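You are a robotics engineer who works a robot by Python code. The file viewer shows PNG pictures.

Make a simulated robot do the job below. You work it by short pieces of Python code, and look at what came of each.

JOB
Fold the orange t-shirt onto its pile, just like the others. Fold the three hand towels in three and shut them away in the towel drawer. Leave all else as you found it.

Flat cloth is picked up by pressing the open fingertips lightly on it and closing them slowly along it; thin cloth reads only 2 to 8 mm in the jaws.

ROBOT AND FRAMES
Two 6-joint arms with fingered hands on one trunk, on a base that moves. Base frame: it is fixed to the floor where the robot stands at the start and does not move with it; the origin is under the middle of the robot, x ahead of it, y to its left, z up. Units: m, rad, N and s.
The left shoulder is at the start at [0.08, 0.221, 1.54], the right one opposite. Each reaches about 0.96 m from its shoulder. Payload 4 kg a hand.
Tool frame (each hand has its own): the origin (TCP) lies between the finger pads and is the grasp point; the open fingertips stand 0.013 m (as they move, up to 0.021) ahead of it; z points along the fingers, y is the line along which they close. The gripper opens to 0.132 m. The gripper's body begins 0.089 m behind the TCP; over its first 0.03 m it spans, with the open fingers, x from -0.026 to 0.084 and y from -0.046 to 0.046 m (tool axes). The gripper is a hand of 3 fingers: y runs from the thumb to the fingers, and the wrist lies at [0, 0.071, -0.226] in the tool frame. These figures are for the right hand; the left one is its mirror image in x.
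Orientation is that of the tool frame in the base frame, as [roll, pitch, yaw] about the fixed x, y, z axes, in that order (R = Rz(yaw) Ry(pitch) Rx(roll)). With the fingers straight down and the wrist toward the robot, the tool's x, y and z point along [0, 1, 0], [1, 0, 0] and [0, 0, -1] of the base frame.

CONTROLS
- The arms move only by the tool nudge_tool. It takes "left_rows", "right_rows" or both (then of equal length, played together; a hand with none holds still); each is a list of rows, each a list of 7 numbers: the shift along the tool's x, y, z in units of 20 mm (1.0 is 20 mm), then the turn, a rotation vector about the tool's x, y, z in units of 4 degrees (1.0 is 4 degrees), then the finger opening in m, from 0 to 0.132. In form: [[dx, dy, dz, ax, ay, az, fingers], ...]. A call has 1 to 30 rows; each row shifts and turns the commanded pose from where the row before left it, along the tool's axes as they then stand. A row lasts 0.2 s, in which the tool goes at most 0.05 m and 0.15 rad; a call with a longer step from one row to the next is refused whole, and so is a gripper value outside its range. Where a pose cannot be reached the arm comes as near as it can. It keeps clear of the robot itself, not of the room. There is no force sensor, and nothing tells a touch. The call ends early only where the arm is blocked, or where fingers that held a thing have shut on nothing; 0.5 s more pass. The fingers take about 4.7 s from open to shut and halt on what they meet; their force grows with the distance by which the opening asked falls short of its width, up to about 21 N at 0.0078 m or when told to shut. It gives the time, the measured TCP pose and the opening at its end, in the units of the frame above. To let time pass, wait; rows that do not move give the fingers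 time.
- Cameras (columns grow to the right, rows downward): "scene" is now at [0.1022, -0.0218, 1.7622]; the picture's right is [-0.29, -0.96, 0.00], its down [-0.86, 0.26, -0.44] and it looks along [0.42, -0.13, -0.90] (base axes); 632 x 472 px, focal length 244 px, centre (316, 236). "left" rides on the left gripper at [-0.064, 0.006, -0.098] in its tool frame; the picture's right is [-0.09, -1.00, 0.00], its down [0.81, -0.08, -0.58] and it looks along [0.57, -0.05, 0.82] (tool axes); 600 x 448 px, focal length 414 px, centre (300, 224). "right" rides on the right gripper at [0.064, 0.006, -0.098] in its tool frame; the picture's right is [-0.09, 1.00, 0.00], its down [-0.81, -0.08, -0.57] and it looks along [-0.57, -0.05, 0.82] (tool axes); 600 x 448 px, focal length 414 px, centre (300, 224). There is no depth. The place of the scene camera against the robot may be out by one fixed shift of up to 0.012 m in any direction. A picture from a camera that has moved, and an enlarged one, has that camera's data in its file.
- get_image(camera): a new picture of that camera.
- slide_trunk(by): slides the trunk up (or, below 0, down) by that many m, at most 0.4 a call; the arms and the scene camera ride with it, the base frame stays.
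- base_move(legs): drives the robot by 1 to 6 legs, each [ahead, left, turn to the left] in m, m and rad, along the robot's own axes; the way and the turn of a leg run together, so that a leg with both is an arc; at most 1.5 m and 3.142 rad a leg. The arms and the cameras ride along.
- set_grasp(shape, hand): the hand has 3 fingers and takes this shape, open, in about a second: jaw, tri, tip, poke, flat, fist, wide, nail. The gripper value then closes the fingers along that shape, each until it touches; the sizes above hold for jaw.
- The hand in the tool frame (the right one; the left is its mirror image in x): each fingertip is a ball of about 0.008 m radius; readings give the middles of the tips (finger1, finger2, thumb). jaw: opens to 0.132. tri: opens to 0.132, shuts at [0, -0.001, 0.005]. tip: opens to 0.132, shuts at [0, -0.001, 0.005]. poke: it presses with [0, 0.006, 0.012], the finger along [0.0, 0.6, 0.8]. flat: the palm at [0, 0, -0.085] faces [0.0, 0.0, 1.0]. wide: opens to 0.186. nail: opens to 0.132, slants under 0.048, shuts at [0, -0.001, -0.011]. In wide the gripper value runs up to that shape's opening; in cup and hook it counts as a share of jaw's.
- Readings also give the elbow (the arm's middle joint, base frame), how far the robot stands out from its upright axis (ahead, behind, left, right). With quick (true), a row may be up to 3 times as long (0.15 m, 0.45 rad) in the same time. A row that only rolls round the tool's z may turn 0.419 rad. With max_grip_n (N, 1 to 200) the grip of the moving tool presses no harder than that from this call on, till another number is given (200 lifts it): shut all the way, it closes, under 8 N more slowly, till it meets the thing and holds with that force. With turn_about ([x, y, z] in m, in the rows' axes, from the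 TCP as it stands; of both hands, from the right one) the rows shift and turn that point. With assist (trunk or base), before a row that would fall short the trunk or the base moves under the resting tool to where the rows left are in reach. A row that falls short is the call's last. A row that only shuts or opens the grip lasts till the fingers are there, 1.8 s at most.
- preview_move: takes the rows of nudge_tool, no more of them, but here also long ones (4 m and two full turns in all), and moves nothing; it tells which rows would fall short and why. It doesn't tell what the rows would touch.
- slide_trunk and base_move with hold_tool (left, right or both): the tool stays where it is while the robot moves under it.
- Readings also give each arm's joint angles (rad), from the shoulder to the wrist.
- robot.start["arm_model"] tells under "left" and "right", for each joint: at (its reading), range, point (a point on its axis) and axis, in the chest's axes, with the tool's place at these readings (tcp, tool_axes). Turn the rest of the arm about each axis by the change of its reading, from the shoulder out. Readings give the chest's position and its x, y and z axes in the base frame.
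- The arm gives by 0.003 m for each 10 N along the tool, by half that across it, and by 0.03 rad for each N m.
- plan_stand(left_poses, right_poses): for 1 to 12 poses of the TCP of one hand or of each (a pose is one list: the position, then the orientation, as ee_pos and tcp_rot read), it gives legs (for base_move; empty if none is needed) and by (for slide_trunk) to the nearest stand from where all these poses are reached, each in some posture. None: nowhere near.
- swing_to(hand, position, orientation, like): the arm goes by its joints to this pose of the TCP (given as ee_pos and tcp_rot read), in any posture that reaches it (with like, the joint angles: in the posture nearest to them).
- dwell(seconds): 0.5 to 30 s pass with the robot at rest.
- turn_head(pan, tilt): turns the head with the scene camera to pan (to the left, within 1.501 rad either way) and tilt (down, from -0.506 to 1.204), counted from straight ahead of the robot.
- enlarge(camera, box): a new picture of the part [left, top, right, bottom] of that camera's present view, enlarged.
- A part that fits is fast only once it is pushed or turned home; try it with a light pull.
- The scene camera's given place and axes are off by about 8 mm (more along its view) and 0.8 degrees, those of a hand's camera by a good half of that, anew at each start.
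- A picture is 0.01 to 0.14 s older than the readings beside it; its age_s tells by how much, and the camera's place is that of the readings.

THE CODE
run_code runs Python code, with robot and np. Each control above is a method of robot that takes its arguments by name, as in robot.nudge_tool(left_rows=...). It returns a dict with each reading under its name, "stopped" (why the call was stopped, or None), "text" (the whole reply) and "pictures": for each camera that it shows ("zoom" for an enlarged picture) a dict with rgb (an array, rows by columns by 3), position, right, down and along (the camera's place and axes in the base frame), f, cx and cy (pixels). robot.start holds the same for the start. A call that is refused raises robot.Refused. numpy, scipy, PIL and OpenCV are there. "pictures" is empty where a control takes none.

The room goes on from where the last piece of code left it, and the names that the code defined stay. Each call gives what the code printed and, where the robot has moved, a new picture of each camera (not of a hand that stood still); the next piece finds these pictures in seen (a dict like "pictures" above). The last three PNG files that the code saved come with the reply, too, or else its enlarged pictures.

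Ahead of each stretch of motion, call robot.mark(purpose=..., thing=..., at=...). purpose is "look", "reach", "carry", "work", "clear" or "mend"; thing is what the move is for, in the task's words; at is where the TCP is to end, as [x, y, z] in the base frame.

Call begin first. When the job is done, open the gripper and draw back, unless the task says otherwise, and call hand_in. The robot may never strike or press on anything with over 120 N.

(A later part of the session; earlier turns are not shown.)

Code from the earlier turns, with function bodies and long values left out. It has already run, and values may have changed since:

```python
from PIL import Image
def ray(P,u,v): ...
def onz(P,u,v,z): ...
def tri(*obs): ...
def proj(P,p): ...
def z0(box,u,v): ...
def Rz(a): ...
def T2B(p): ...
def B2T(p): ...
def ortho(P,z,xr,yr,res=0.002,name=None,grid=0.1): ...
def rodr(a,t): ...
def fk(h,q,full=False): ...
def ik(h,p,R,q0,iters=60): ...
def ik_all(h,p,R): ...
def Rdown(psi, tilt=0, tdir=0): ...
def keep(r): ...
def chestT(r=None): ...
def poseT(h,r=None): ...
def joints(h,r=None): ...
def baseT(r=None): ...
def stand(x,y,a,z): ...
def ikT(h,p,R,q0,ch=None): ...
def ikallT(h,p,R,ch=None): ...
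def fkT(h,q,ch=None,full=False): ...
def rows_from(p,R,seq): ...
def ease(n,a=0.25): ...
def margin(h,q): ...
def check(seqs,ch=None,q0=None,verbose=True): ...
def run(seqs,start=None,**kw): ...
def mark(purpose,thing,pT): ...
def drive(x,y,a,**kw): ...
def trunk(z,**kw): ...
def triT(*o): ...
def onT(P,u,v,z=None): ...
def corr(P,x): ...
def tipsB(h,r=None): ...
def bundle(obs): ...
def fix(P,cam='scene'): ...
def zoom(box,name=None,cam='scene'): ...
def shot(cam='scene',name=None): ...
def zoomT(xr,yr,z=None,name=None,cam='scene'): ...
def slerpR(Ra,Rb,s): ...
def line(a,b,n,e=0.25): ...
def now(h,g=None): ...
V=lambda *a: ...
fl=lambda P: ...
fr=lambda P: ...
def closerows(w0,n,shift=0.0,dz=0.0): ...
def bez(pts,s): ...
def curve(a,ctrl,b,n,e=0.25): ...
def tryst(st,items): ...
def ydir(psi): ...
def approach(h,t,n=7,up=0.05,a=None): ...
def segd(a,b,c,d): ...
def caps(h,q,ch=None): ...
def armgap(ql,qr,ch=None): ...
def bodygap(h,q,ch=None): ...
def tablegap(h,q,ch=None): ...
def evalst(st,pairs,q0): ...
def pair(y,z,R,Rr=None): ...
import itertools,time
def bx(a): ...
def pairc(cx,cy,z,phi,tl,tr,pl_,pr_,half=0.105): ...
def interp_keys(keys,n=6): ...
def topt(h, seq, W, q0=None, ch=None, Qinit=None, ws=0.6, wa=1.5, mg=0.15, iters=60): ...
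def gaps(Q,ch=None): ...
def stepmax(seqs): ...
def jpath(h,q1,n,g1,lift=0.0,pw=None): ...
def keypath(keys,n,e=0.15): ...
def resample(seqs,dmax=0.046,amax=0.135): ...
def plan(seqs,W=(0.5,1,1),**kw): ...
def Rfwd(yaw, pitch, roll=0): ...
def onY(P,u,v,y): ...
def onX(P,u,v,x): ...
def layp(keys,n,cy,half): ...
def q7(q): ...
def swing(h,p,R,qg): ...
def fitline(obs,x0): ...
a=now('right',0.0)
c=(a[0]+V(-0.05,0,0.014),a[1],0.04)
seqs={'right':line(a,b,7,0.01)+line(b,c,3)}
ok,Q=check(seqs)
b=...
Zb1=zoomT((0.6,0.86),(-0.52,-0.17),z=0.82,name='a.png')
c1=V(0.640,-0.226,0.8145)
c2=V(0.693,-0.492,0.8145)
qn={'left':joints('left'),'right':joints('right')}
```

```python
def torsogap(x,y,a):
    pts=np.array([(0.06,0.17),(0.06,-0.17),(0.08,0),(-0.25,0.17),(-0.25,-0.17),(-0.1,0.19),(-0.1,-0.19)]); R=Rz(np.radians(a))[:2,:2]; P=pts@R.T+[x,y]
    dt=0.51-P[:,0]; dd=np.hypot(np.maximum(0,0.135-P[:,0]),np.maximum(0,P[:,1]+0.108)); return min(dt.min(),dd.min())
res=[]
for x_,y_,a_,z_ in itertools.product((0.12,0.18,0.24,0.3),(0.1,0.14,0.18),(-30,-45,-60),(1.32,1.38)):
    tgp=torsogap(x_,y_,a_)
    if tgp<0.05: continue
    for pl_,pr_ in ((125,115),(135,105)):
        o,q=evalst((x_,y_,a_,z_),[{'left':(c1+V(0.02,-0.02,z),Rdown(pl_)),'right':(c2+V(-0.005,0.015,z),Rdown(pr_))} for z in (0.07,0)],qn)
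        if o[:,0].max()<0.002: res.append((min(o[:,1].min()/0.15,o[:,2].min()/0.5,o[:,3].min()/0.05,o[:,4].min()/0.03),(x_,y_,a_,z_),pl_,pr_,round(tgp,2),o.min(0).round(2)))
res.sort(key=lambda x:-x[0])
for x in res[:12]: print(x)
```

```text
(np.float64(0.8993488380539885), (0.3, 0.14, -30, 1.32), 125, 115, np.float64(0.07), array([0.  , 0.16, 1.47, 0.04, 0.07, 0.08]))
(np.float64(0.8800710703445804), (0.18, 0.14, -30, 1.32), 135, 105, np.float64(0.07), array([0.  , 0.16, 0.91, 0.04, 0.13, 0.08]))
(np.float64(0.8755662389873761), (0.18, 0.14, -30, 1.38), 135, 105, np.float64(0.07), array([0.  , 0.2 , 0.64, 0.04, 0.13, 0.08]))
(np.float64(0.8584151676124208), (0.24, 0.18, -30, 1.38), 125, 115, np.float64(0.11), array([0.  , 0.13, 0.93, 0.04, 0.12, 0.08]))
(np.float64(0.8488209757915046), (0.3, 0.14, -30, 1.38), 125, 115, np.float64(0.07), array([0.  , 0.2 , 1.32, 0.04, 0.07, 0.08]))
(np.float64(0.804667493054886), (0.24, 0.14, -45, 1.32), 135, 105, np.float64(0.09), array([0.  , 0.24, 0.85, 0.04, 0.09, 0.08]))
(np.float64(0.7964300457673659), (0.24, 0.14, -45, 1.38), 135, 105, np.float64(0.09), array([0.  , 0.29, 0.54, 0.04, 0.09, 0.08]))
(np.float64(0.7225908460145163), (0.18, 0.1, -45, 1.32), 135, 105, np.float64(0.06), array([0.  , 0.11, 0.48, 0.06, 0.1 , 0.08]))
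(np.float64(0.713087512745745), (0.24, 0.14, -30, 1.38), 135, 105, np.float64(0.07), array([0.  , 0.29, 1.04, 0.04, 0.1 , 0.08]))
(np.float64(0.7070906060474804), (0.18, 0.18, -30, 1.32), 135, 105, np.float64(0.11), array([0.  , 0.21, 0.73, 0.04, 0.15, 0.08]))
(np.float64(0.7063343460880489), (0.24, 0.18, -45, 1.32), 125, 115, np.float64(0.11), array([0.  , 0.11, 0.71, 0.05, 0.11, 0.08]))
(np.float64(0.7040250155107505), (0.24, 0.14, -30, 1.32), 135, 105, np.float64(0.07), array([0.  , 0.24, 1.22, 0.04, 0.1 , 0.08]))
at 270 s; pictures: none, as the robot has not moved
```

```python
mark('reach','blue hand towel',V(0.66,-0.245,0.88))
r=drive(0.24,0.15,-32); trunk(1.37)
tg={'left':(V(0.657,-0.243,0.88),Rdown(135),0.032),'right':(V(0.688,-0.478,0.88),Rdown(105),0.032)}
seqs={h:curve(now(h),[tg[h][0]+V(0,0,0.10)],tg[h],11) for h in tg}
ok,seqs=plan(seqs,(1,1,1))
if ok:
    r=run(seqs)
```

```text
base [  0.2355   0.1527 -31.6482] [0.58, 0.29, 0.32, 0.31]
chest [0.1976, 0.2039, 1.3704]
left pe 0.0001 maxdev [1. 1. 1.] enddev [-0.3 -0.6 -0.5]
right pe 0.0000 maxdev [1. 1. 1.] enddev [-0.7  0.2 -0.3]
left n 11 ikerr 0.0000 maxstep 0.13 margins [1.21 1.39 0.35 2.51 0.2  0.19] min|j6| 1.23
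right n 11 ikerr 0.0000 maxstep 0.13 margins [1.8  1.35 0.36 2.42 0.25 0.2 ] min|j6| 1.22
{'arm': 0.033, 'body': 0.107, 'table': 0.15} step [0.0453 0.0815]
left at [ 0.656  -0.2439  0.8795] err mm [-1.  -0.9 -0.5] rot 0.003 w 0.0336 t 277.0
right at [ 0.6871 -0.4786  0.8793] err mm [-0.9 -0.6 -0.7] rot 0.004 w 0.0328 t 277.0
at 277 s; pictures: scene, right, left
```

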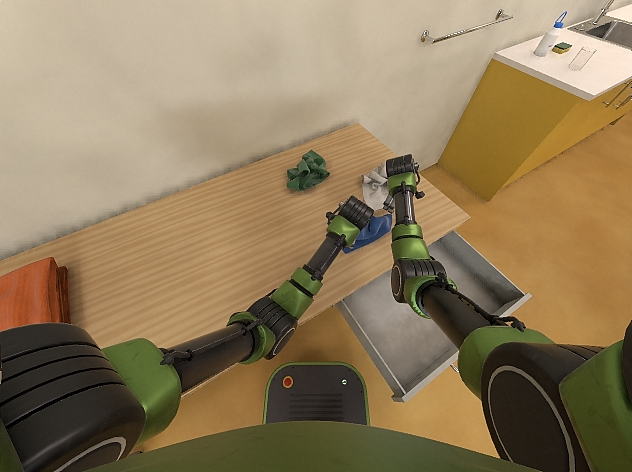

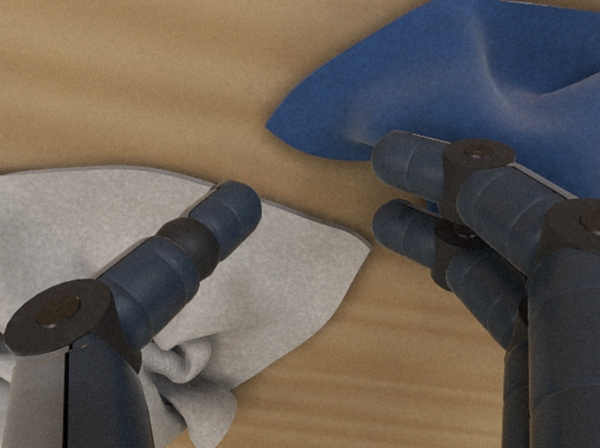

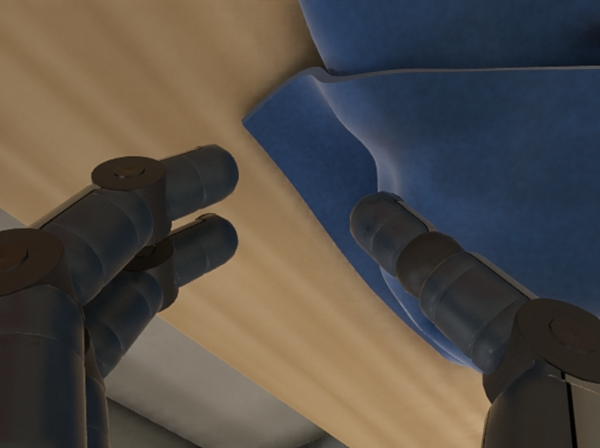

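```python
Lp=fl(seen['left']);Rp=fr(seen['right'])
print(triT((Lp,243,122),(Zb1,149,361)),triT((Rp,266,127),(Zb1,511,278)),onT(Lp,243,122,0.804),onT(Rp,266,127,0.804))
print('bulge',triT((Rp,345,115),(Zb1,485,292)),'fold L',triT((Lp,322,72),(Zb1,143,300)))
def bright(im,k=1.5): return np.clip(im.astype(float)*k,0,255).astype(np.uint8)
Image.fromarray(np.hstack([bright(ortho(Lp,0.805,(0.6,0.76),(-0.34,-0.18),0.0003,grid=0.02)),bright(ortho(Rp,0.805,(0.6,0.76),(-0.54,-0.38),0.0003,grid=0.02))[:,:]])).save('a.png')
```

```text
(array([ 0.6396, -0.2283,  0.8018]), array([0.0009, 0.0009])) (array([ 0.6956, -0.4971,  0.8016]), array([0.0006, 0.0006])) [ 0.6399 -0.2287  0.804 ] [ 0.6953 -0.4971  0.804 ]
bulge (array([ 0.6816, -0.4652,  0.813 ]), array([0.0005, 0.0005])) fold L (array([ 0.6798, -0.2333,  0.8054]), array([0., 0.]))
at 277 s; pictures: a.png
```

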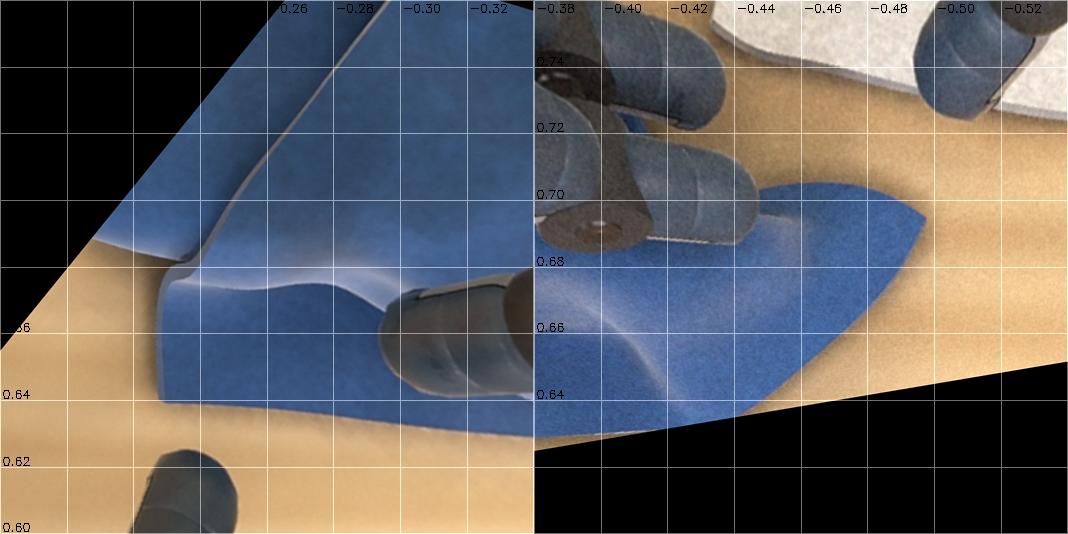

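```python
ZG=0.8125
tg={'left':(V(0.654,-0.254,ZG),Rdown(131),0.031),'right':(V(0.685,-0.469,ZG),Rdown(108),0.032)}
seqs={h:approach(h,tg[h],4,0.03) for h in tg}
ok,Q=check(seqs); print(gaps(Q))
if ok:
    r=run(seqs); shot('left','a.png'); shot('right','b.png')
    mark('work','blue hand towel',tg['left'][0])
    r=keep(robot.nudge_tool(left_rows=closerows(0.031,8,-0.010),right_rows=closerows(0.032,8,0.008)))
    for h in ('left','right'): print(poseT(h)[0],r[h+'_gripper_width'],r[h+'_fingertips'])
```

```text
left n 6 ikerr 0.0000 maxstep 0.06 margins [1.2  1.58 1.17 2.57 0.81 0.28] min|j6| 1.01
right n 6 ikerr 0.0000 maxstep 0.05 margins [1.81 1.58 0.99 2.39 0.81 0.6 ] min|j6| 1.04
{'arm': 0.026, 'body': 0.108, 'table': 0.083}
left at [ 0.6545 -0.2543  0.8175] err mm [ 0.5 -0.3  5. ] rot 0.016 w 0.0316 t 278.6
right at [ 0.6863 -0.4679  0.8175] err mm [1.3 1.1 5. ] rot 0.009 w 0.0328 t 278.6
[ 0.6604 -0.261   0.8134] 0.0032 [[-0.012, 0.0039, 0.0021], [0.012, 0.0032, 0.0013], [-0.0003, -0.001, -0.0014]]
[ 0.6839 -0.4613  0.8151] 0.0078 [[0.0124, 0.0077, 0.0022], [-0.0121, 0.008, 0.0037], [0.0002, -0.0043, 0.0002]]
at 281 s; pictures: scene, right, left, a.png, b.png
```

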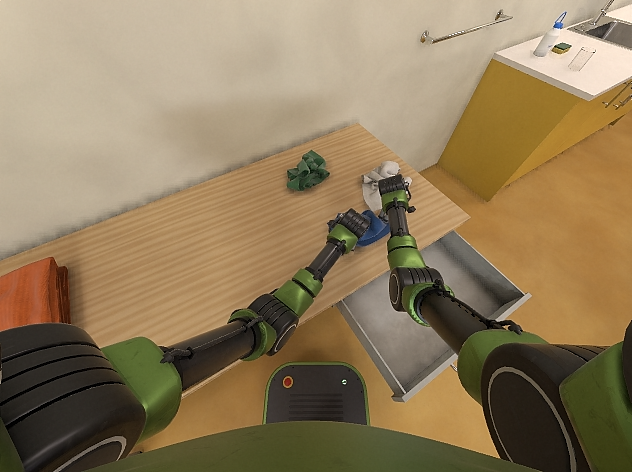

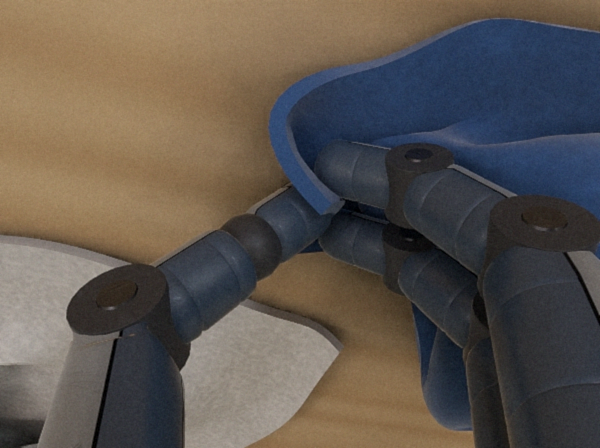

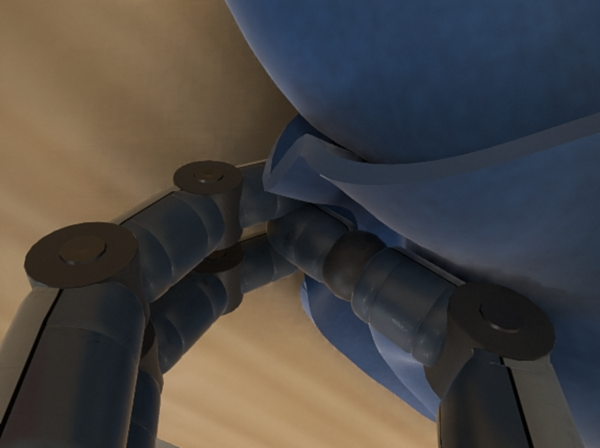

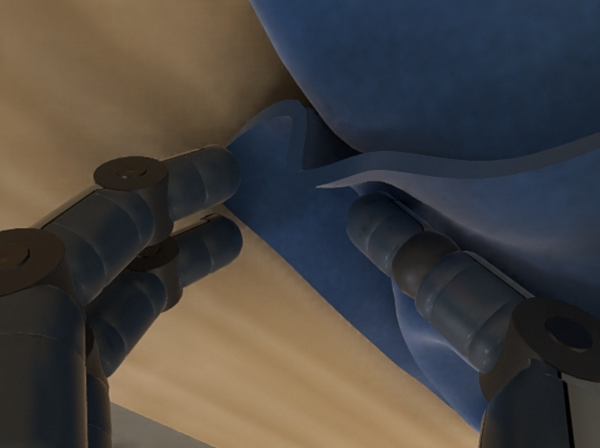

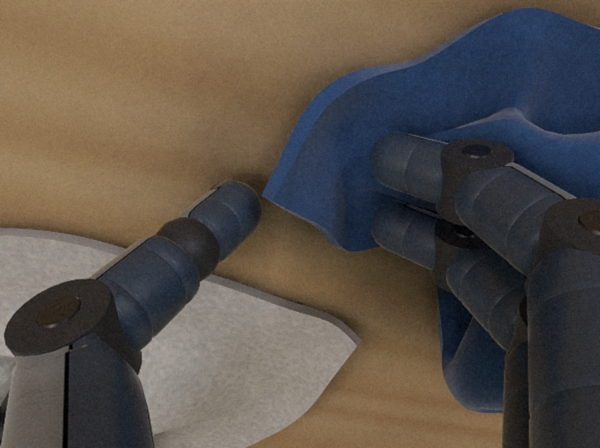

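```python
seqs={'left':curve(now('left',0),[V(0.665,-0.255,0.90)],(V(0.74,-0.215,1.05),Rdown(150,15,-30),0),10),
      'right':curve(now('right',0),[V(0.68,-0.46,0.90)],(V(0.65,-0.425,1.05),Rdown(110,15,-30),0),10)}
ok,seqs=plan(seqs,(0.5,0.5,0.7))
if ok:
    mark('work','blue hand towel',seqs['left'][-1][0]); r=run(seqs)
    Za=zoomT((0.55,0.9),(-0.55,-0.1),z=0.95,name='a.png')
```

```text
left pe 0.0001 maxdev [1. 0. 0.] enddev [ 0.3  0.5 -0. ]
right pe 0.0001 maxdev [1. 1. 0.] enddev [0.2 0.2 0. ]
left n 10 ikerr 0.0000 maxstep 0.09 margins [1.21 1.57 0.78 2.37 0.59 0.3 ] min|j6| 1.02
right n 10 ikerr 0.0000 maxstep 0.11 margins [1.82 1.58 0.66 2.41 0.52 0.42] min|j6| 1.07
{'arm': 0.024, 'body': 0.108, 'table': 0.093} step [0.0312 0.0533]
STOPPED: stopped in row 7 (left hand): the held thing left the tool; the commanded pose is now the measured one
time_s: 283.2
left_ee_pos: [0.7371, -0.0658, 0.9615]
left_tcp_rot: [-2.99, 0.012, -1.993]
left_gripper_width: 0.0
left_shape: jaw
left_fingertips: [[-0.0118, 0.0035, 0.0045], [0.0107, 0.004, 0.0045], [-0.0001, -0.0044, 0.0032]]
left_joint angles: [-0.628, 0.433, 0.0, 1.635, -0.408, -1.311, -2.676]
left_elbow: [0.451, 0.235, 1.046]
right_ee_pos: [0.7517, -0.2736, 0.9577]
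right_tcp_rot: [-3.021, 0.099, -2.568]
right_gripper_width: 0.005
right_shape: jaw
right_fingertips: [[0.0122, 0.0088, 0.0041], [-0.0126, 0.0068, 0.002], [-0.0002, -0.0038, 0.0008]]
right_joint angles: [0.03, 0.421, 0.0, 1.649, -0.41, -1.346, -2.508]
right_elbow: [0.378, -0.093, 1.044]
left joints allow a turn about the tool's z of: [0.175, -1.396]
right joints allow a turn about the tool's z of: [1.222, -0.349]
trunk travel left (down, up): [-0.623, 0.217]
robot x, y, heading: [0.193, 0.2038, -0.315]
stands out: [0.72, 0.29, 0.32, 0.35]
chest position: [0.1978, 0.2024, 1.3704]
chest axes: [[0.9506, -0.3104, -0.0031], [0.3104, 0.9506, 0.0009], [0.0027, -0.0018, 1.0]]
head pan, tilt: [0.0, 0.998]
stopped in row 7 (left hand): the held thing left the tool; the commanded pose is now the measured one
left at [ 0.701  -0.2373  0.9615] err mm [-39.  -22.3 -88.5] rot 0.177 w 0.0 t 283.2
right at [ 0.6663 -0.4427  0.9577] err mm [ 16.3 -17.7 -92.3] rot 0.108 w 0.005 t 283.2
at 283 s; pictures: scene, right, left, a.png
```

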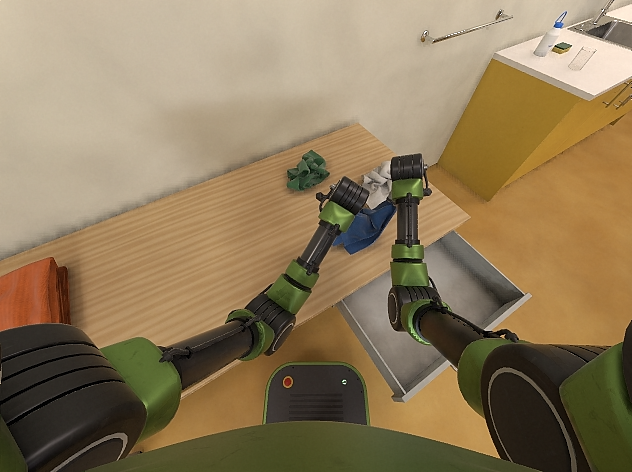

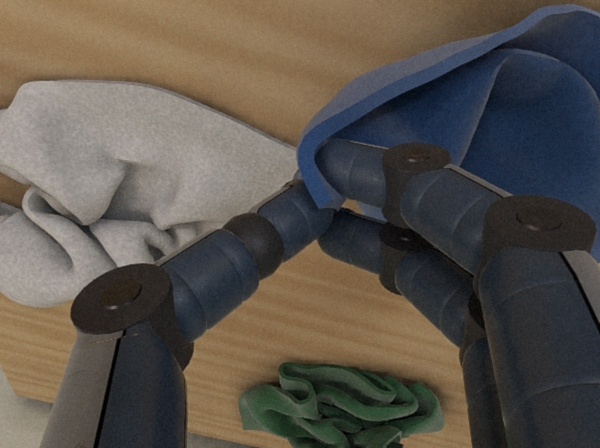

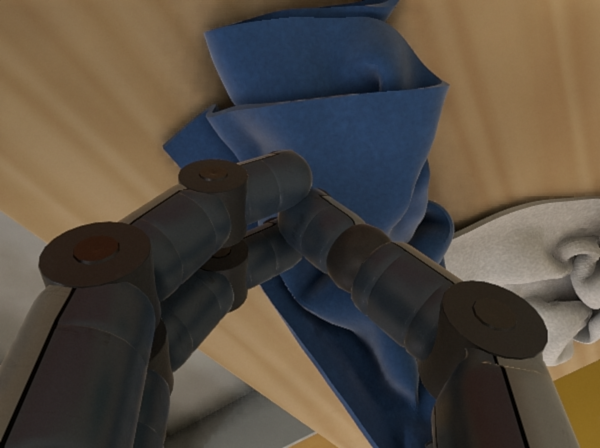

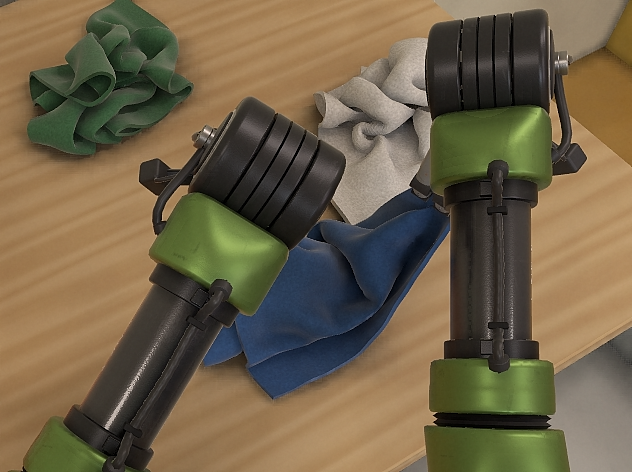

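```python
Lp=fl(seen['left']); print(triT((Lp,163,146),(Za,273,399)),onT(Lp,163,146,0.804),onT(Lp,208,112,0.81))
Image.fromarray(np.hstack([bright(ortho(Lp,0.805,(0.6,0.78),(-0.36,-0.18),0.0003,grid=0.02)),bright(ortho(Za,0.805,(0.6,0.78),(-0.36,-0.18),0.0003,grid=0.02))])).save('a.png')
```

```text
(array([ 0.6284, -0.2379,  0.8046]), array([0.003, 0.003])) [ 0.6272 -0.2412  0.804 ] [ 0.6657 -0.2389  0.81  ]
at 283 s; pictures: a.png
```

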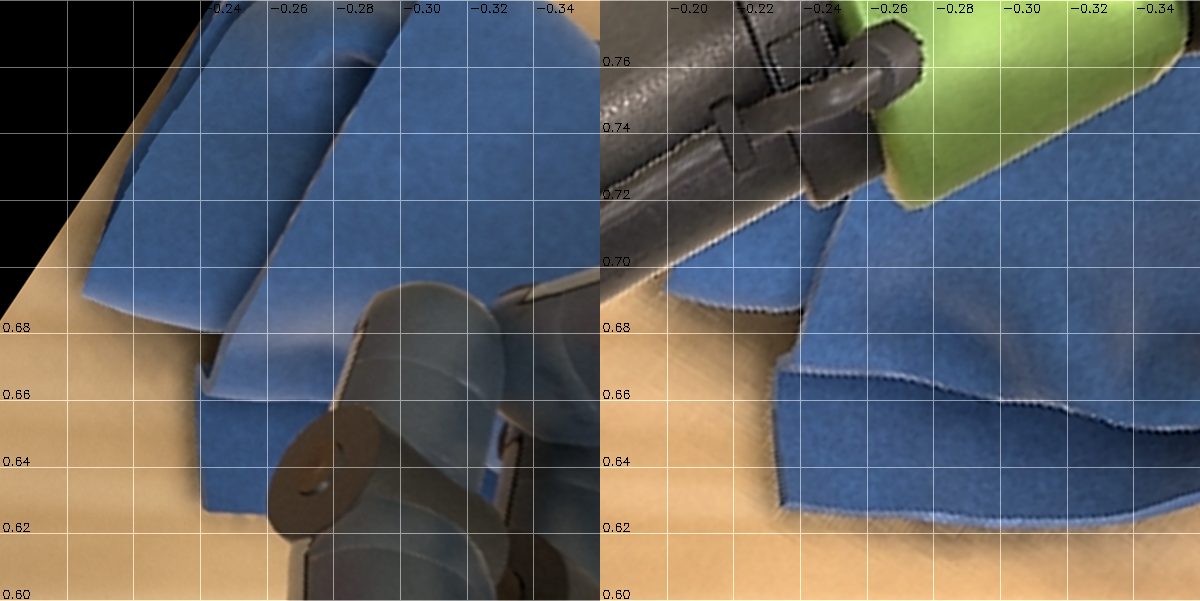

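```python
t=(V(0.635,-0.266,0.8135),Rdown(160),0.034)
a=now('left',0.0); top=(t[0]+V(0,0,0.01),t[1],t[2])
sl=curve(a,[t[0]+V(0,0,0.09)],top,8); sl=[(p,R,min(0.034,0.008*(i+1))) for i,(p,R,g) in enumerate(sl)]+line(top,t,2)
ar=now('right',0); br=(V(0.645,-0.46,0.955),Rdown(110,10,-30),0)
seqs={'left':sl,'right':line(ar,br,5)+[br]*5}
ok,Q=check(seqs); g=gaps(Q); print(g,stepmax(seqs))
pv=robot.preview_move(**{h+'_rows':rows_from(*poseT(h),seqs[h]) for h in seqs}); print(pv['text'][:200])
```

```text
left n 10 ikerr 0.0000 maxstep 0.09 margins [1.11 1.59 0.96 2.27 0.69 0.36] min|j6| 1.23
right n 10 ikerr 0.0000 maxstep 0.01 margins [1.78 1.54 0.89 2.46 0.67 0.44] min|j6| 1.30
{'arm': 0.002, 'body': 0.106, 'table': 0.084} [0.0244 0.0525]
every row is in reach
left fingertips at the last pose, as now bent (base frame): [[0.677, -0.096, 0.808], [0.674, -0.12, 0.808], [0.684, -0.109, 0.81]]
right fingertips at the last pose, as now bent
at 285 s; pictures: scene
```

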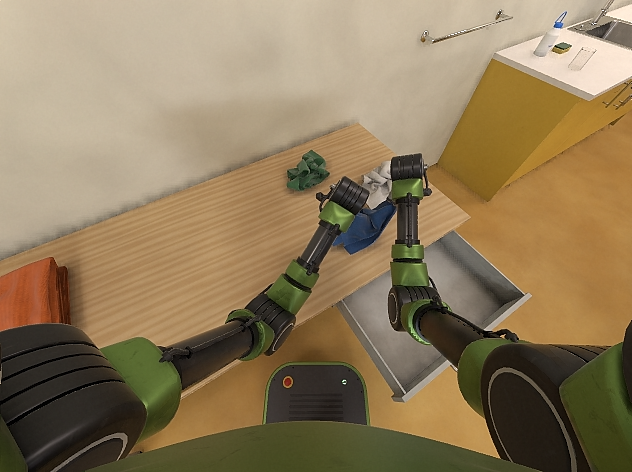

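```python
br=(V(0.66,-0.445,0.955),Rdown(110,25,25),0)
seqs={'left':sl,'right':line(ar,br,5)+[br]*5}
ok,Q=check(seqs); g=gaps(Q); print(g,stepmax(seqs))
if ok and g['arm']>0.015:
    mark('mend','blue hand towel',t[0]); r=run(seqs); shot('left','a.png')
    r=keep(robot.nudge_tool(left_rows=closerows(0.034,8,-0.012)))
    for h in ('left','right'): print(poseT(h)[0],r[h+'_gripper_width'],r[h+'_fingertips'])
```

```text
left n 10 ikerr 0.0000 maxstep 0.09 margins [1.11 1.59 0.96 2.27 0.69 0.36] min|j6| 1.23
right n 10 ikerr 0.0000 maxstep 0.11 margins [1.66 1.54 0.89 2.51 0.67 0.48] min|j6| 1.28
{'arm': 0.043, 'body': 0.106, 'table': 0.084} [0.0244 0.0908]
left at [ 0.6355 -0.2671  0.8172] err mm [ 0.5 -1.1  3.7] rot 0.009 w 0.0344 t 287.9
right at [ 0.6597 -0.4446  0.9558] err mm [-0.3  0.4  0.8] rot 0.002 w 0.005 t 287.9
[ 0.6456 -0.2705  0.8152] 0.0108 [[-0.012, 0.0094, 0.0026], [0.0118, 0.0082, 0.0035], [0.0005, -0.0057, -0.0002]]
[ 0.6597 -0.4449  0.9557] 0.005 [[0.0122, 0.0088, 0.0041], [-0.0126, 0.0068, 0.002], [-0.0002, -0.0038, 0.0008]]
at 290 s; pictures: scene, right, left, a.png
```

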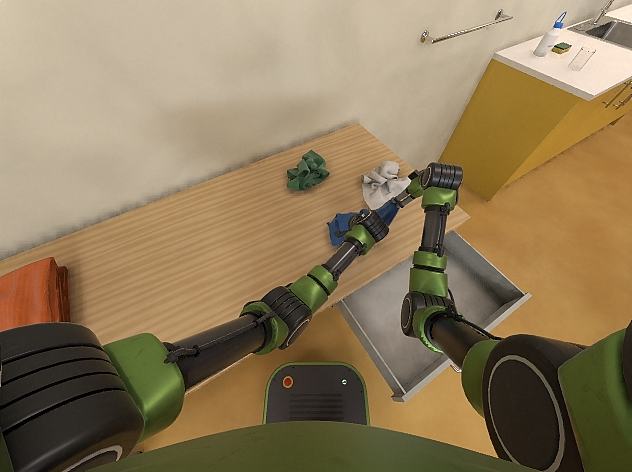

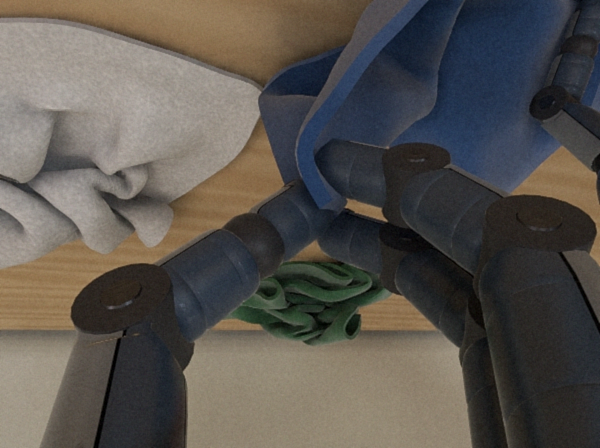

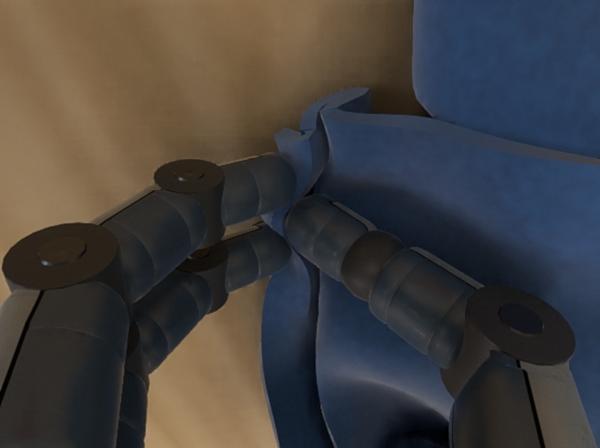

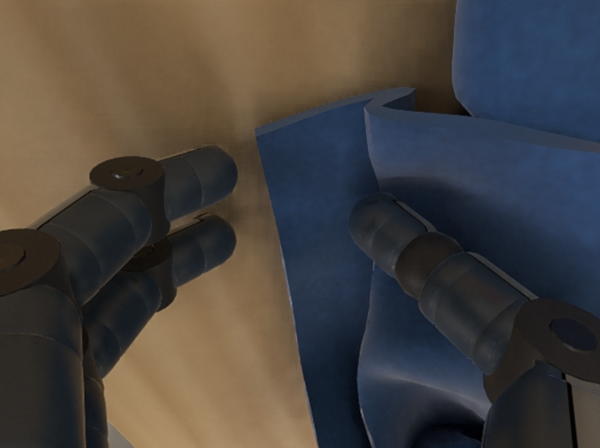

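```python
def RT(hd,x,y,z,b=None):
    b=baseT() if b is None else b; p=Rz(np.radians(b[2]))@V(x,y,0); return V(b[0]+p[0],b[1]+p[1],z)
hd=baseT()[2]
pl=RT(0,0.60,0.06,1.13); pr=RT(0,0.60,-0.175,1.13); print(pl,pr)
seqs={'left':curve(now('left',0),[V(0.66,-0.255,0.98)],(pl,Rdown(-160+hd,10,hd),0),14),
      'right':curve(now('right',0),[V(0.66,-0.44,1.05)],(pr,Rdown(150+hd,10,hd),0),14)}
print([round(float(np.linalg.norm(a[0]-b[0])),3) for a,b in zip(seqs['left'],seqs['right'])])
ok,seqs=plan(seqs,(0.5,0.5,0.7))
if ok:
    mark('work','blue hand towel',pl); r=run(seqs)
    Za=zoomT((0.55,0.95),(-0.5,0.0),z=1.0,name='a.png')
```

```text
[ 0.7777 -0.111   1.13  ] [ 0.6544 -0.3111  1.13  ]
[0.222, 0.219, 0.213, 0.208, 0.203, 0.2, 0.199, 0.2, 0.204, 0.209, 0.217, 0.225, 0.232, 0.235]
left pe 0.0000 maxdev [1. 1. 1.] enddev [ 0.8 -0.3 -0.1]
right pe 0.0000 maxdev [1. 2. 0.] enddev [-0.5 -1.5 -0.3]
left n 14 ikerr 0.0000 maxstep 0.10 margins [1.14 1.6  0.57 2.28 0.21 0.32] min|j6| 1.22
right n 14 ikerr 0.0000 maxstep 0.05 margins [1.67 1.55 0.47 2.42 0.17 0.3 ] min|j6| 1.31
{'arm': 0.039, 'body': 0.116, 'table': 0.094} step [0.0337 0.0345]
left at [ 0.7778 -0.1105  1.1285] err mm [ 0.2  0.5 -1.5] rot 0.006 w 0.009 t 293.4
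right at [ 0.6553 -0.309   1.1296] err mm [ 1.   2.1 -0.4] rot 0.002 w 0.0048 t 293.4
at 293 s; pictures: scene, right, left, a.png
```

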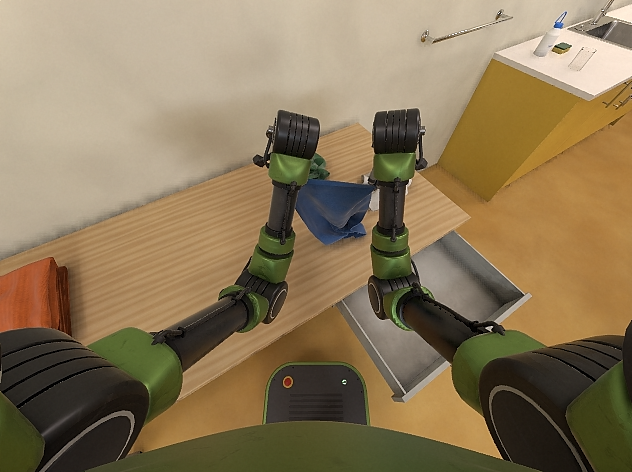

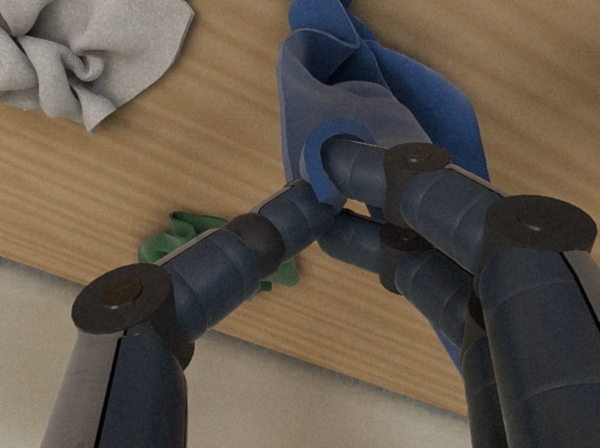

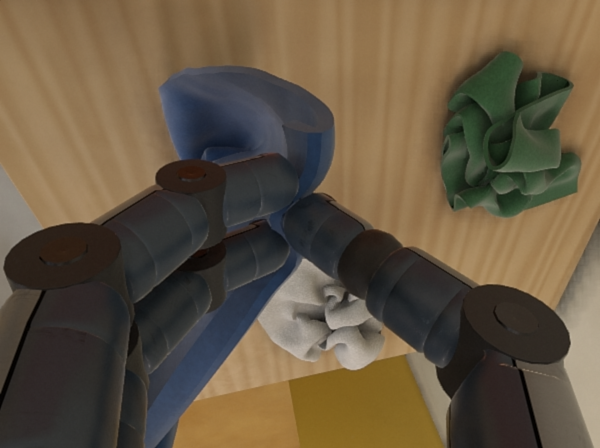

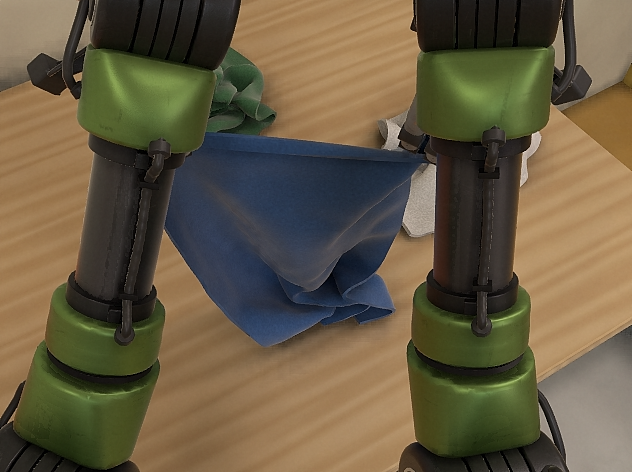

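```python
u=(pl-pr)/np.linalg.norm(pl-pr)
seqs={'left':line(now('left',0),(pl-u*0.003,poseT('left')[1],0),1),'right':line(now('right',0),(pr+u*0.003,poseT('right')[1],0),1)}
mark('work','blue hand towel',V(0.85,0.3,1.33)); r=run(seqs)
trunk(1.57)
r=drive(0.27,0.25,0); print(poseT('left')[0],poseT('right')[0])
Za=zoomT((0.7,1.05),(-0.05,0.45),z=1.1,name='a.png')
```

```text
left at [ 0.7769 -0.1123  1.1304] err mm [0.8 1.2 0.4] rot 0.004 w 0.0084 t 294.1
right at [ 0.6553 -0.309   1.1299] err mm [-0.6 -0.4 -0.1] rot 0.002 w 0.0048 t 294.1
chest [0.1979, 0.2033, 1.5693]
base [ 0.2707  0.2491 -0.7084] [0.65, 0.29, 0.32, 0.3]
[0.8725 0.299  1.329 ] [0.8692 0.0685 1.3293]
at 300 s; pictures: scene, right, left, a.png
```

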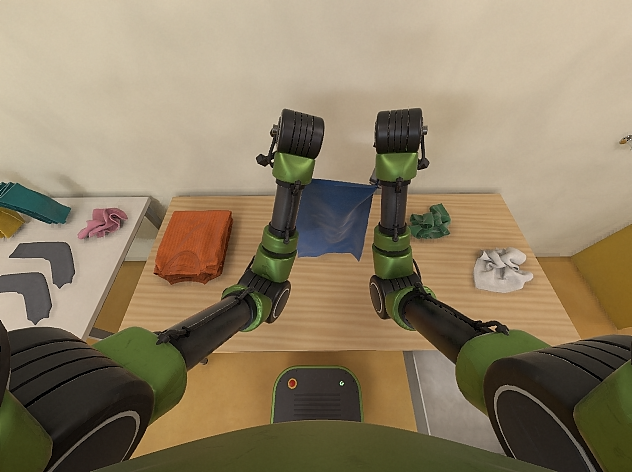

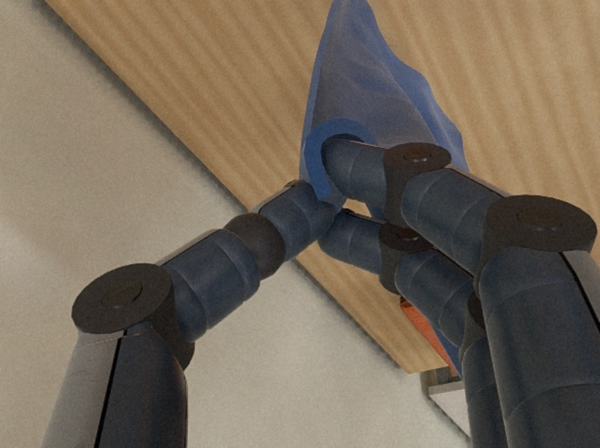

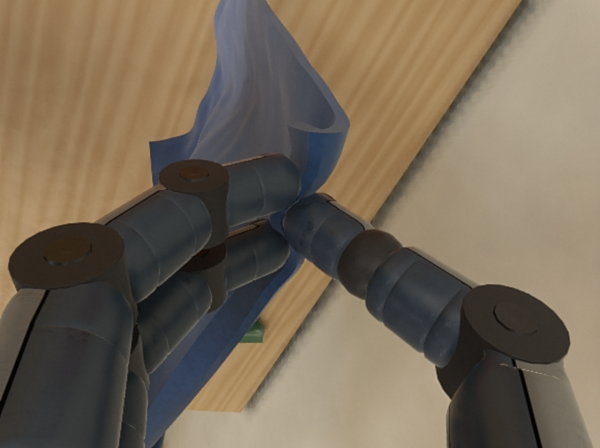

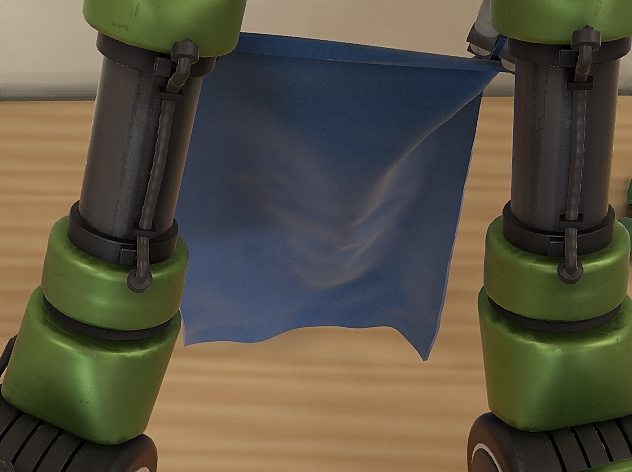

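```python
Lp=fl(seen['left']);Rp=fr(seen['right'])
print(triT((Za,426,361),(Lp,150,142)),triT((Za,185,345),(Lp,150,142)))
for x_ in (0.83,0.87,0.9): print(x_,onX(Za,185,345,x_),onX(Za,426,361,x_),onX(Za,320,327,x_))
```

```text
(array([0.8405, 0.0658, 0.8828]), array([0.0005, 0.0005])) (array([0.7843, 0.2639, 1.1497]), array([0.0671, 0.0671]))
0.83 [0.83   0.3171 0.9459] [0.83   0.0703 0.9031] [0.83   0.1843 0.9794]
0.87 [0.87   0.323  0.8697] [0.87   0.0541 0.8231] [0.87   0.1783 0.9062]
0.9 [0.9    0.3273 0.8126] [0.9    0.042  0.7631] [0.9    0.1738 0.8513]
at 300 s; pictures: none, as the robot has not moved
```

```python
def twohand(keys,n,yl,yr,dxl=0.0,psl=-160,psr=155,e=0.15):
    # keys: x,z,tilt/100 (forward positive), dummy
    K=keypath([(k[0],k[1],k[2]/1000,0) for k in keys],n,e); out={'left':[],'right':[]}
    for i,k in enumerate(K):
        s=min(1,(i+1)/max(1,n*0.5))
        for h,y_,ps,dx in (('left',yl,psl,dxl),('right',yr,psr,0)):
            p0=poseT(h)[0]; off=(p0-V(keys[0][0],y_,keys[0][1]))*(1-s)+V(dx*s,0,0)
            out[h].append((V(k[0],y_,k[1])+off,Rdown(ps,k[2]*1000,0),0))
    return out
keys=[(0.871,1.329,10),(1.02,1.32,20),(1.09,1.26,25),(1.03,1.17,25),(0.85,1.02,25),(0.70,0.91,25),(0.61,0.85,20)]
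sq=twohand(keys,30,0.305,0.076,0.014)
ok,seqs=plan(sq,(0.4,0.5,0.7))
if ok:
    mark('work','blue hand towel',seqs['left'][-1][0]); r=run(seqs)
    Za=zoomT((0.55,1.15),(-0.02,0.42),z=0.81,name='a.png'); _=ortho(Za,0.805,(0.55,1.15),(-0.02,0.42),0.001,'b.png',grid=0.05)
```

```text
left pe 0.0001 maxdev [5. 2. 1.] enddev [-3.9  0.6  0.4]
right pe 0.0001 maxdev [7. 2. 3.] enddev [-6.3 -0.8 -0.5]
left n 30 ikerr 0.0000 maxstep 0.15 margins [0.96 0.84 0.6  1.8  0.24 0.33] min|j6| 0.93
right n 30 ikerr 0.0000 maxstep 0.14 margins [1.43 0.65 0.49 1.85 0.21 0.27] min|j6| 0.65
{'arm': 0.045, 'body': 0.026, 'table': 0.106} step [0.0394 0.0478]
left at [0.6237 0.3034 0.8507] err mm [-0.3 -1.6  0.7] rot 0.003 w 0.0084 t 306.1
right at [0.6105 0.0755 0.8507] err mm [ 0.5 -0.5  0.7] rot 0.006 w 0.0048 t 306.1
at 306 s; pictures: scene, right, left, a.png, b.png
```

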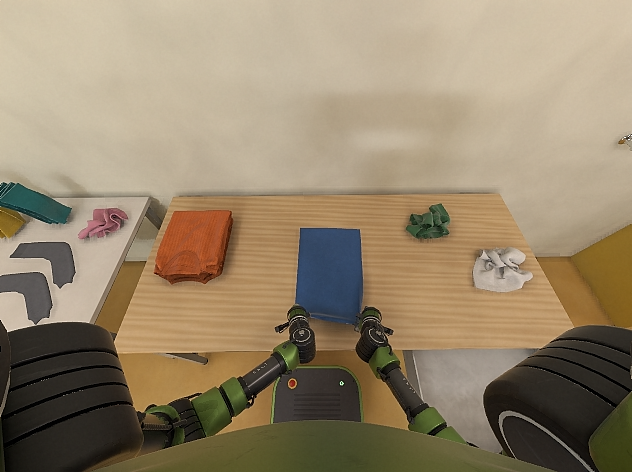

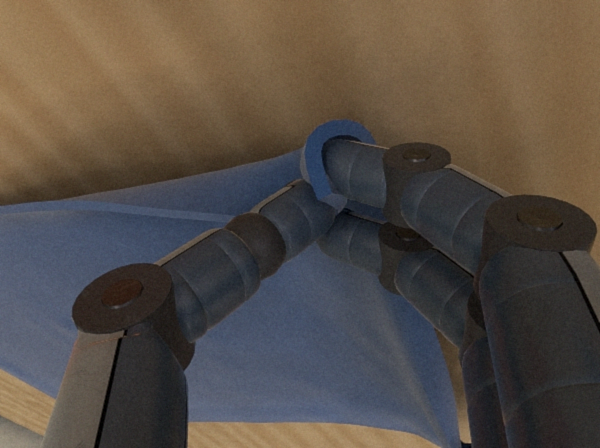

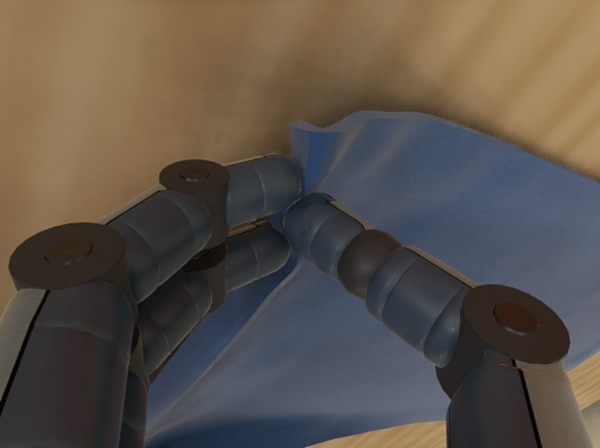

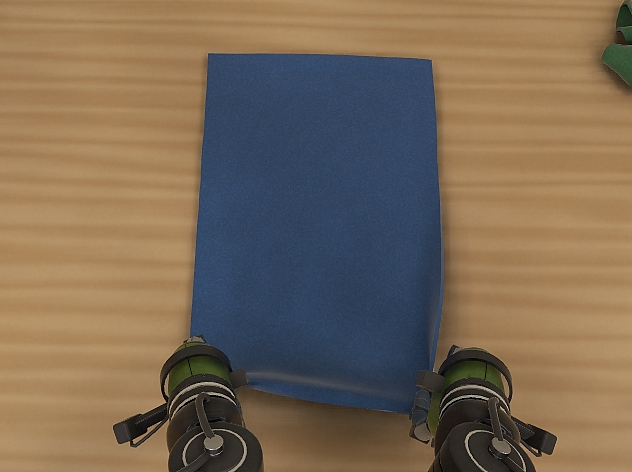

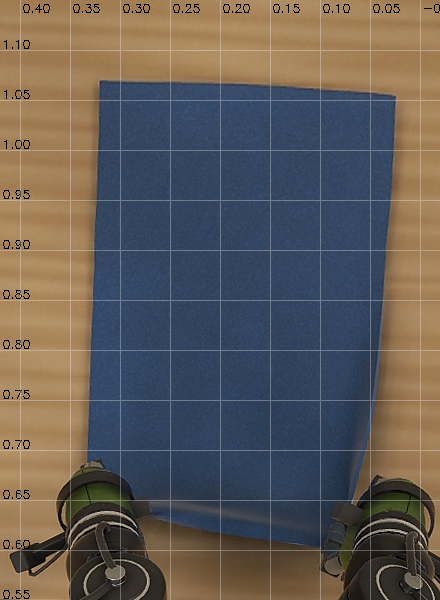

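```python
seqs={'left':curve(now('left',0),[V(0.65,0.30,0.92)],(V(0.74,0.297,0.93),Rdown(-160,0,0),0),7),'right':curve(now('right',0),[V(0.64,0.073,0.92)],(V(0.728,0.069,0.93),Rdown(155,0,0),0),7)}
ok,seqs=plan(seqs,(0.5,0.5,0.7))
if ok:
    mark('work','blue hand towel',V(0.88,0.291,0.83)); r=run(seqs)
    trunk(1.34,hold_tool='both')
    seqs={'left':curve(now('left',0),[V(0.85,0.293,0.92)],(V(0.878,0.291,0.833),Rdown(-160,25,180),0),8),'right':curve(now('right',0),[V(0.84,0.065,0.92)],(V(0.870,0.063,0.833),Rdown(155,25,180),0),8)}
    ok,seqs=plan(seqs,(0.5,0.5,0.7))
    if ok:
        r=run(seqs)
        Za=zoomT((0.68,1.12),(-0.02,0.38),z=0.81,name='a.png'); _=ortho(Za,0.808,(0.65,1.15),(-0.02,0.42),0.001,'b.png',grid=0.05)
```

```text
left pe 0.0000 maxdev [7. 2. 1.] enddev [ 5.7  1.4 -0.9]
right pe 0.0000 maxdev [8. 1. 1.] enddev [ 6.8 -0.8  1.1]
left n 7 ikerr 0.0000 maxstep 0.12 margins [1.   0.85 0.89 1.87 0.9  1.  ] min|j6| 1.05
right n 7 ikerr 0.0000 maxstep 0.11 margins [1.43 0.67 0.76 1.93 1.05 0.8 ] min|j6| 0.71
{'arm': 0.041, 'body': 0.027, 'table': 0.119} step [0.0254 0.0464]
left at [0.7396 0.2965 0.9289] err mm [-0.4 -0.5 -1.1] rot 0.006 w 0.0084 t 308.1
right at [0.7273 0.0695 0.9295] err mm [-0.7  0.5 -0.5] rot 0.005 w 0.0048 t 308.1
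chest [0.2083, 0.3066, 1.3401]
left pe 0.0001 maxdev [6. 3. 0.] enddev [4.  2.7 0.3]
right pe 0.0001 maxdev [5. 2. 0.] enddev [ 3.5 -1.9 -0.3]
left n 8 ikerr 0.0000 maxstep 0.15 margins [1.32 1.28 0.47 2.29 0.3  0.5 ] min|j6| 1.53
right n 8 ikerr 0.0000 maxstep 0.15 margins [1.6  1.14 0.31 2.39 0.36 0.32] min|j6| 1.55
{'arm': 0.04, 'body': 0.05, 'table': 0.105} step [0.0277 0.0694]
left at [0.8783 0.2919 0.8325] err mm [ 0.3  0.9 -0.5] rot 0.005 w 0.0084 t 314.3
right at [0.8703 0.0625 0.8333] err mm [ 0.3 -0.5  0.3] rot 0.003 w 0.0048 t 314.3
at 314 s; pictures: scene, right, left, a.png, b.png
```

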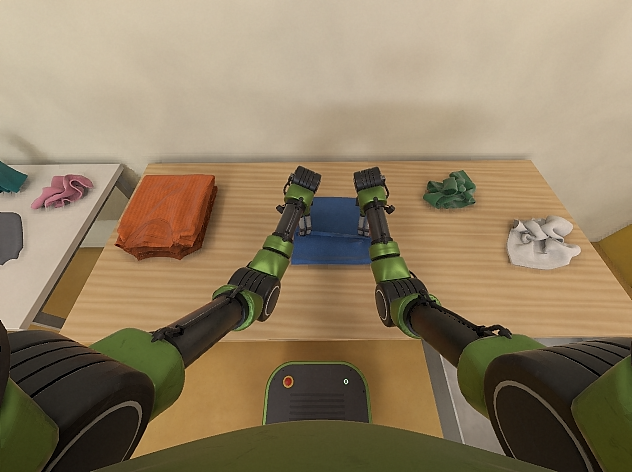

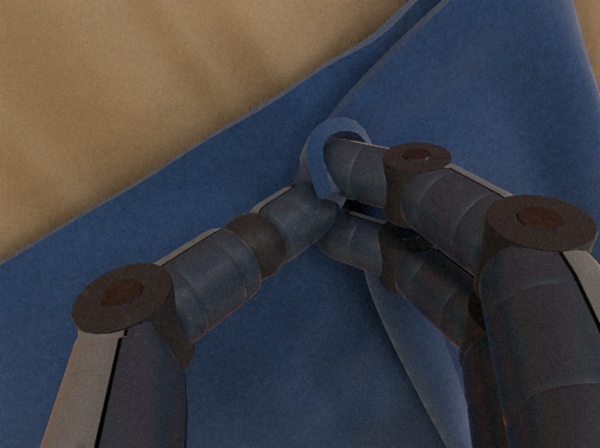

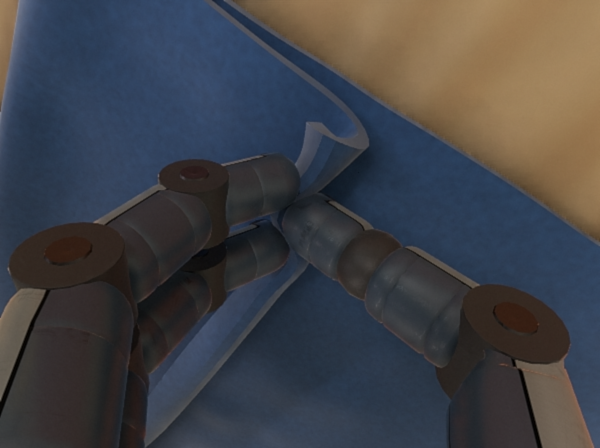

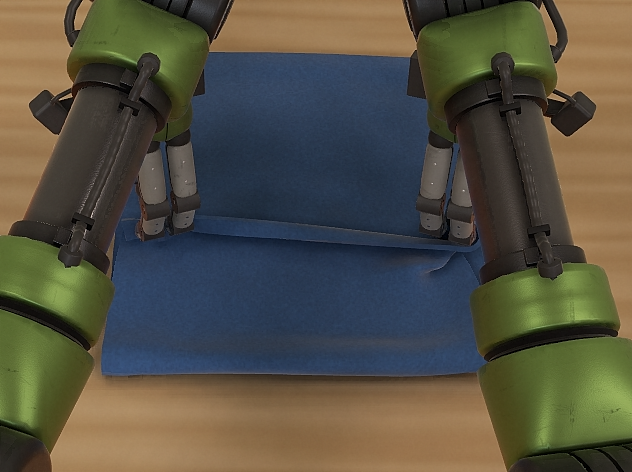

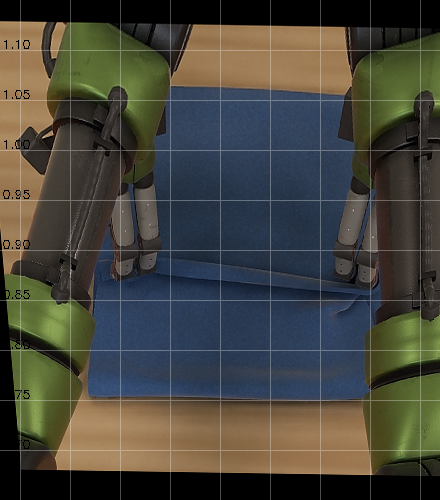

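```python
seqs={}
for h,p2,ps in (('left',V(1.035,0.297,0.875),-160),('right',V(1.02,0.05,0.875),155)):
    a=now(h,0.008); b=(a[0]+V(0.014,0,0.004),a[1],0.04); c=(p2,Rdown(ps),0.034)
    seqs[h]=line(a,b,6,0.01)+curve(b,[b[0]+V(0.04,0,0.06)],c,8)
ok,Q=check(seqs); print(gaps(Q),stepmax(seqs))
if ok:
    mark('reach','blue hand towel',seqs['left'][-1][0]); r=run(seqs)
    Za=zoomT((0.68,1.12),(-0.02,0.38),z=0.81,name='a.png'); _=ortho(Za,0.808,(0.65,1.15),(-0.02,0.42),0.001,'b.png',grid=0.05)
```

```text
left n 14 ikerr 0.0000 maxstep 0.09 margins [1.53 1.35 0.81 2.41 0.47 0.5 ] min|j6| 1.11
right n 14 ikerr 0.0000 maxstep 0.08 margins [1.74 1.48 1.05 2.51 0.45 0.32] min|j6| 1.16
{'arm': 0.06, 'body': 0.183, 'table': 0.106} [0.0239 0.0558]
left at [1.0346 0.2979 0.8738] err mm [-0.4  0.9 -1.2] rot 0.006 w 0.034 t 318.4
right at [1.02   0.0503 0.8742] err mm [ 0.   0.3 -0.8] rot 0.004 w 0.0342 t 318.4
at 318 s; pictures: scene, right, left, a.png, b.png
```

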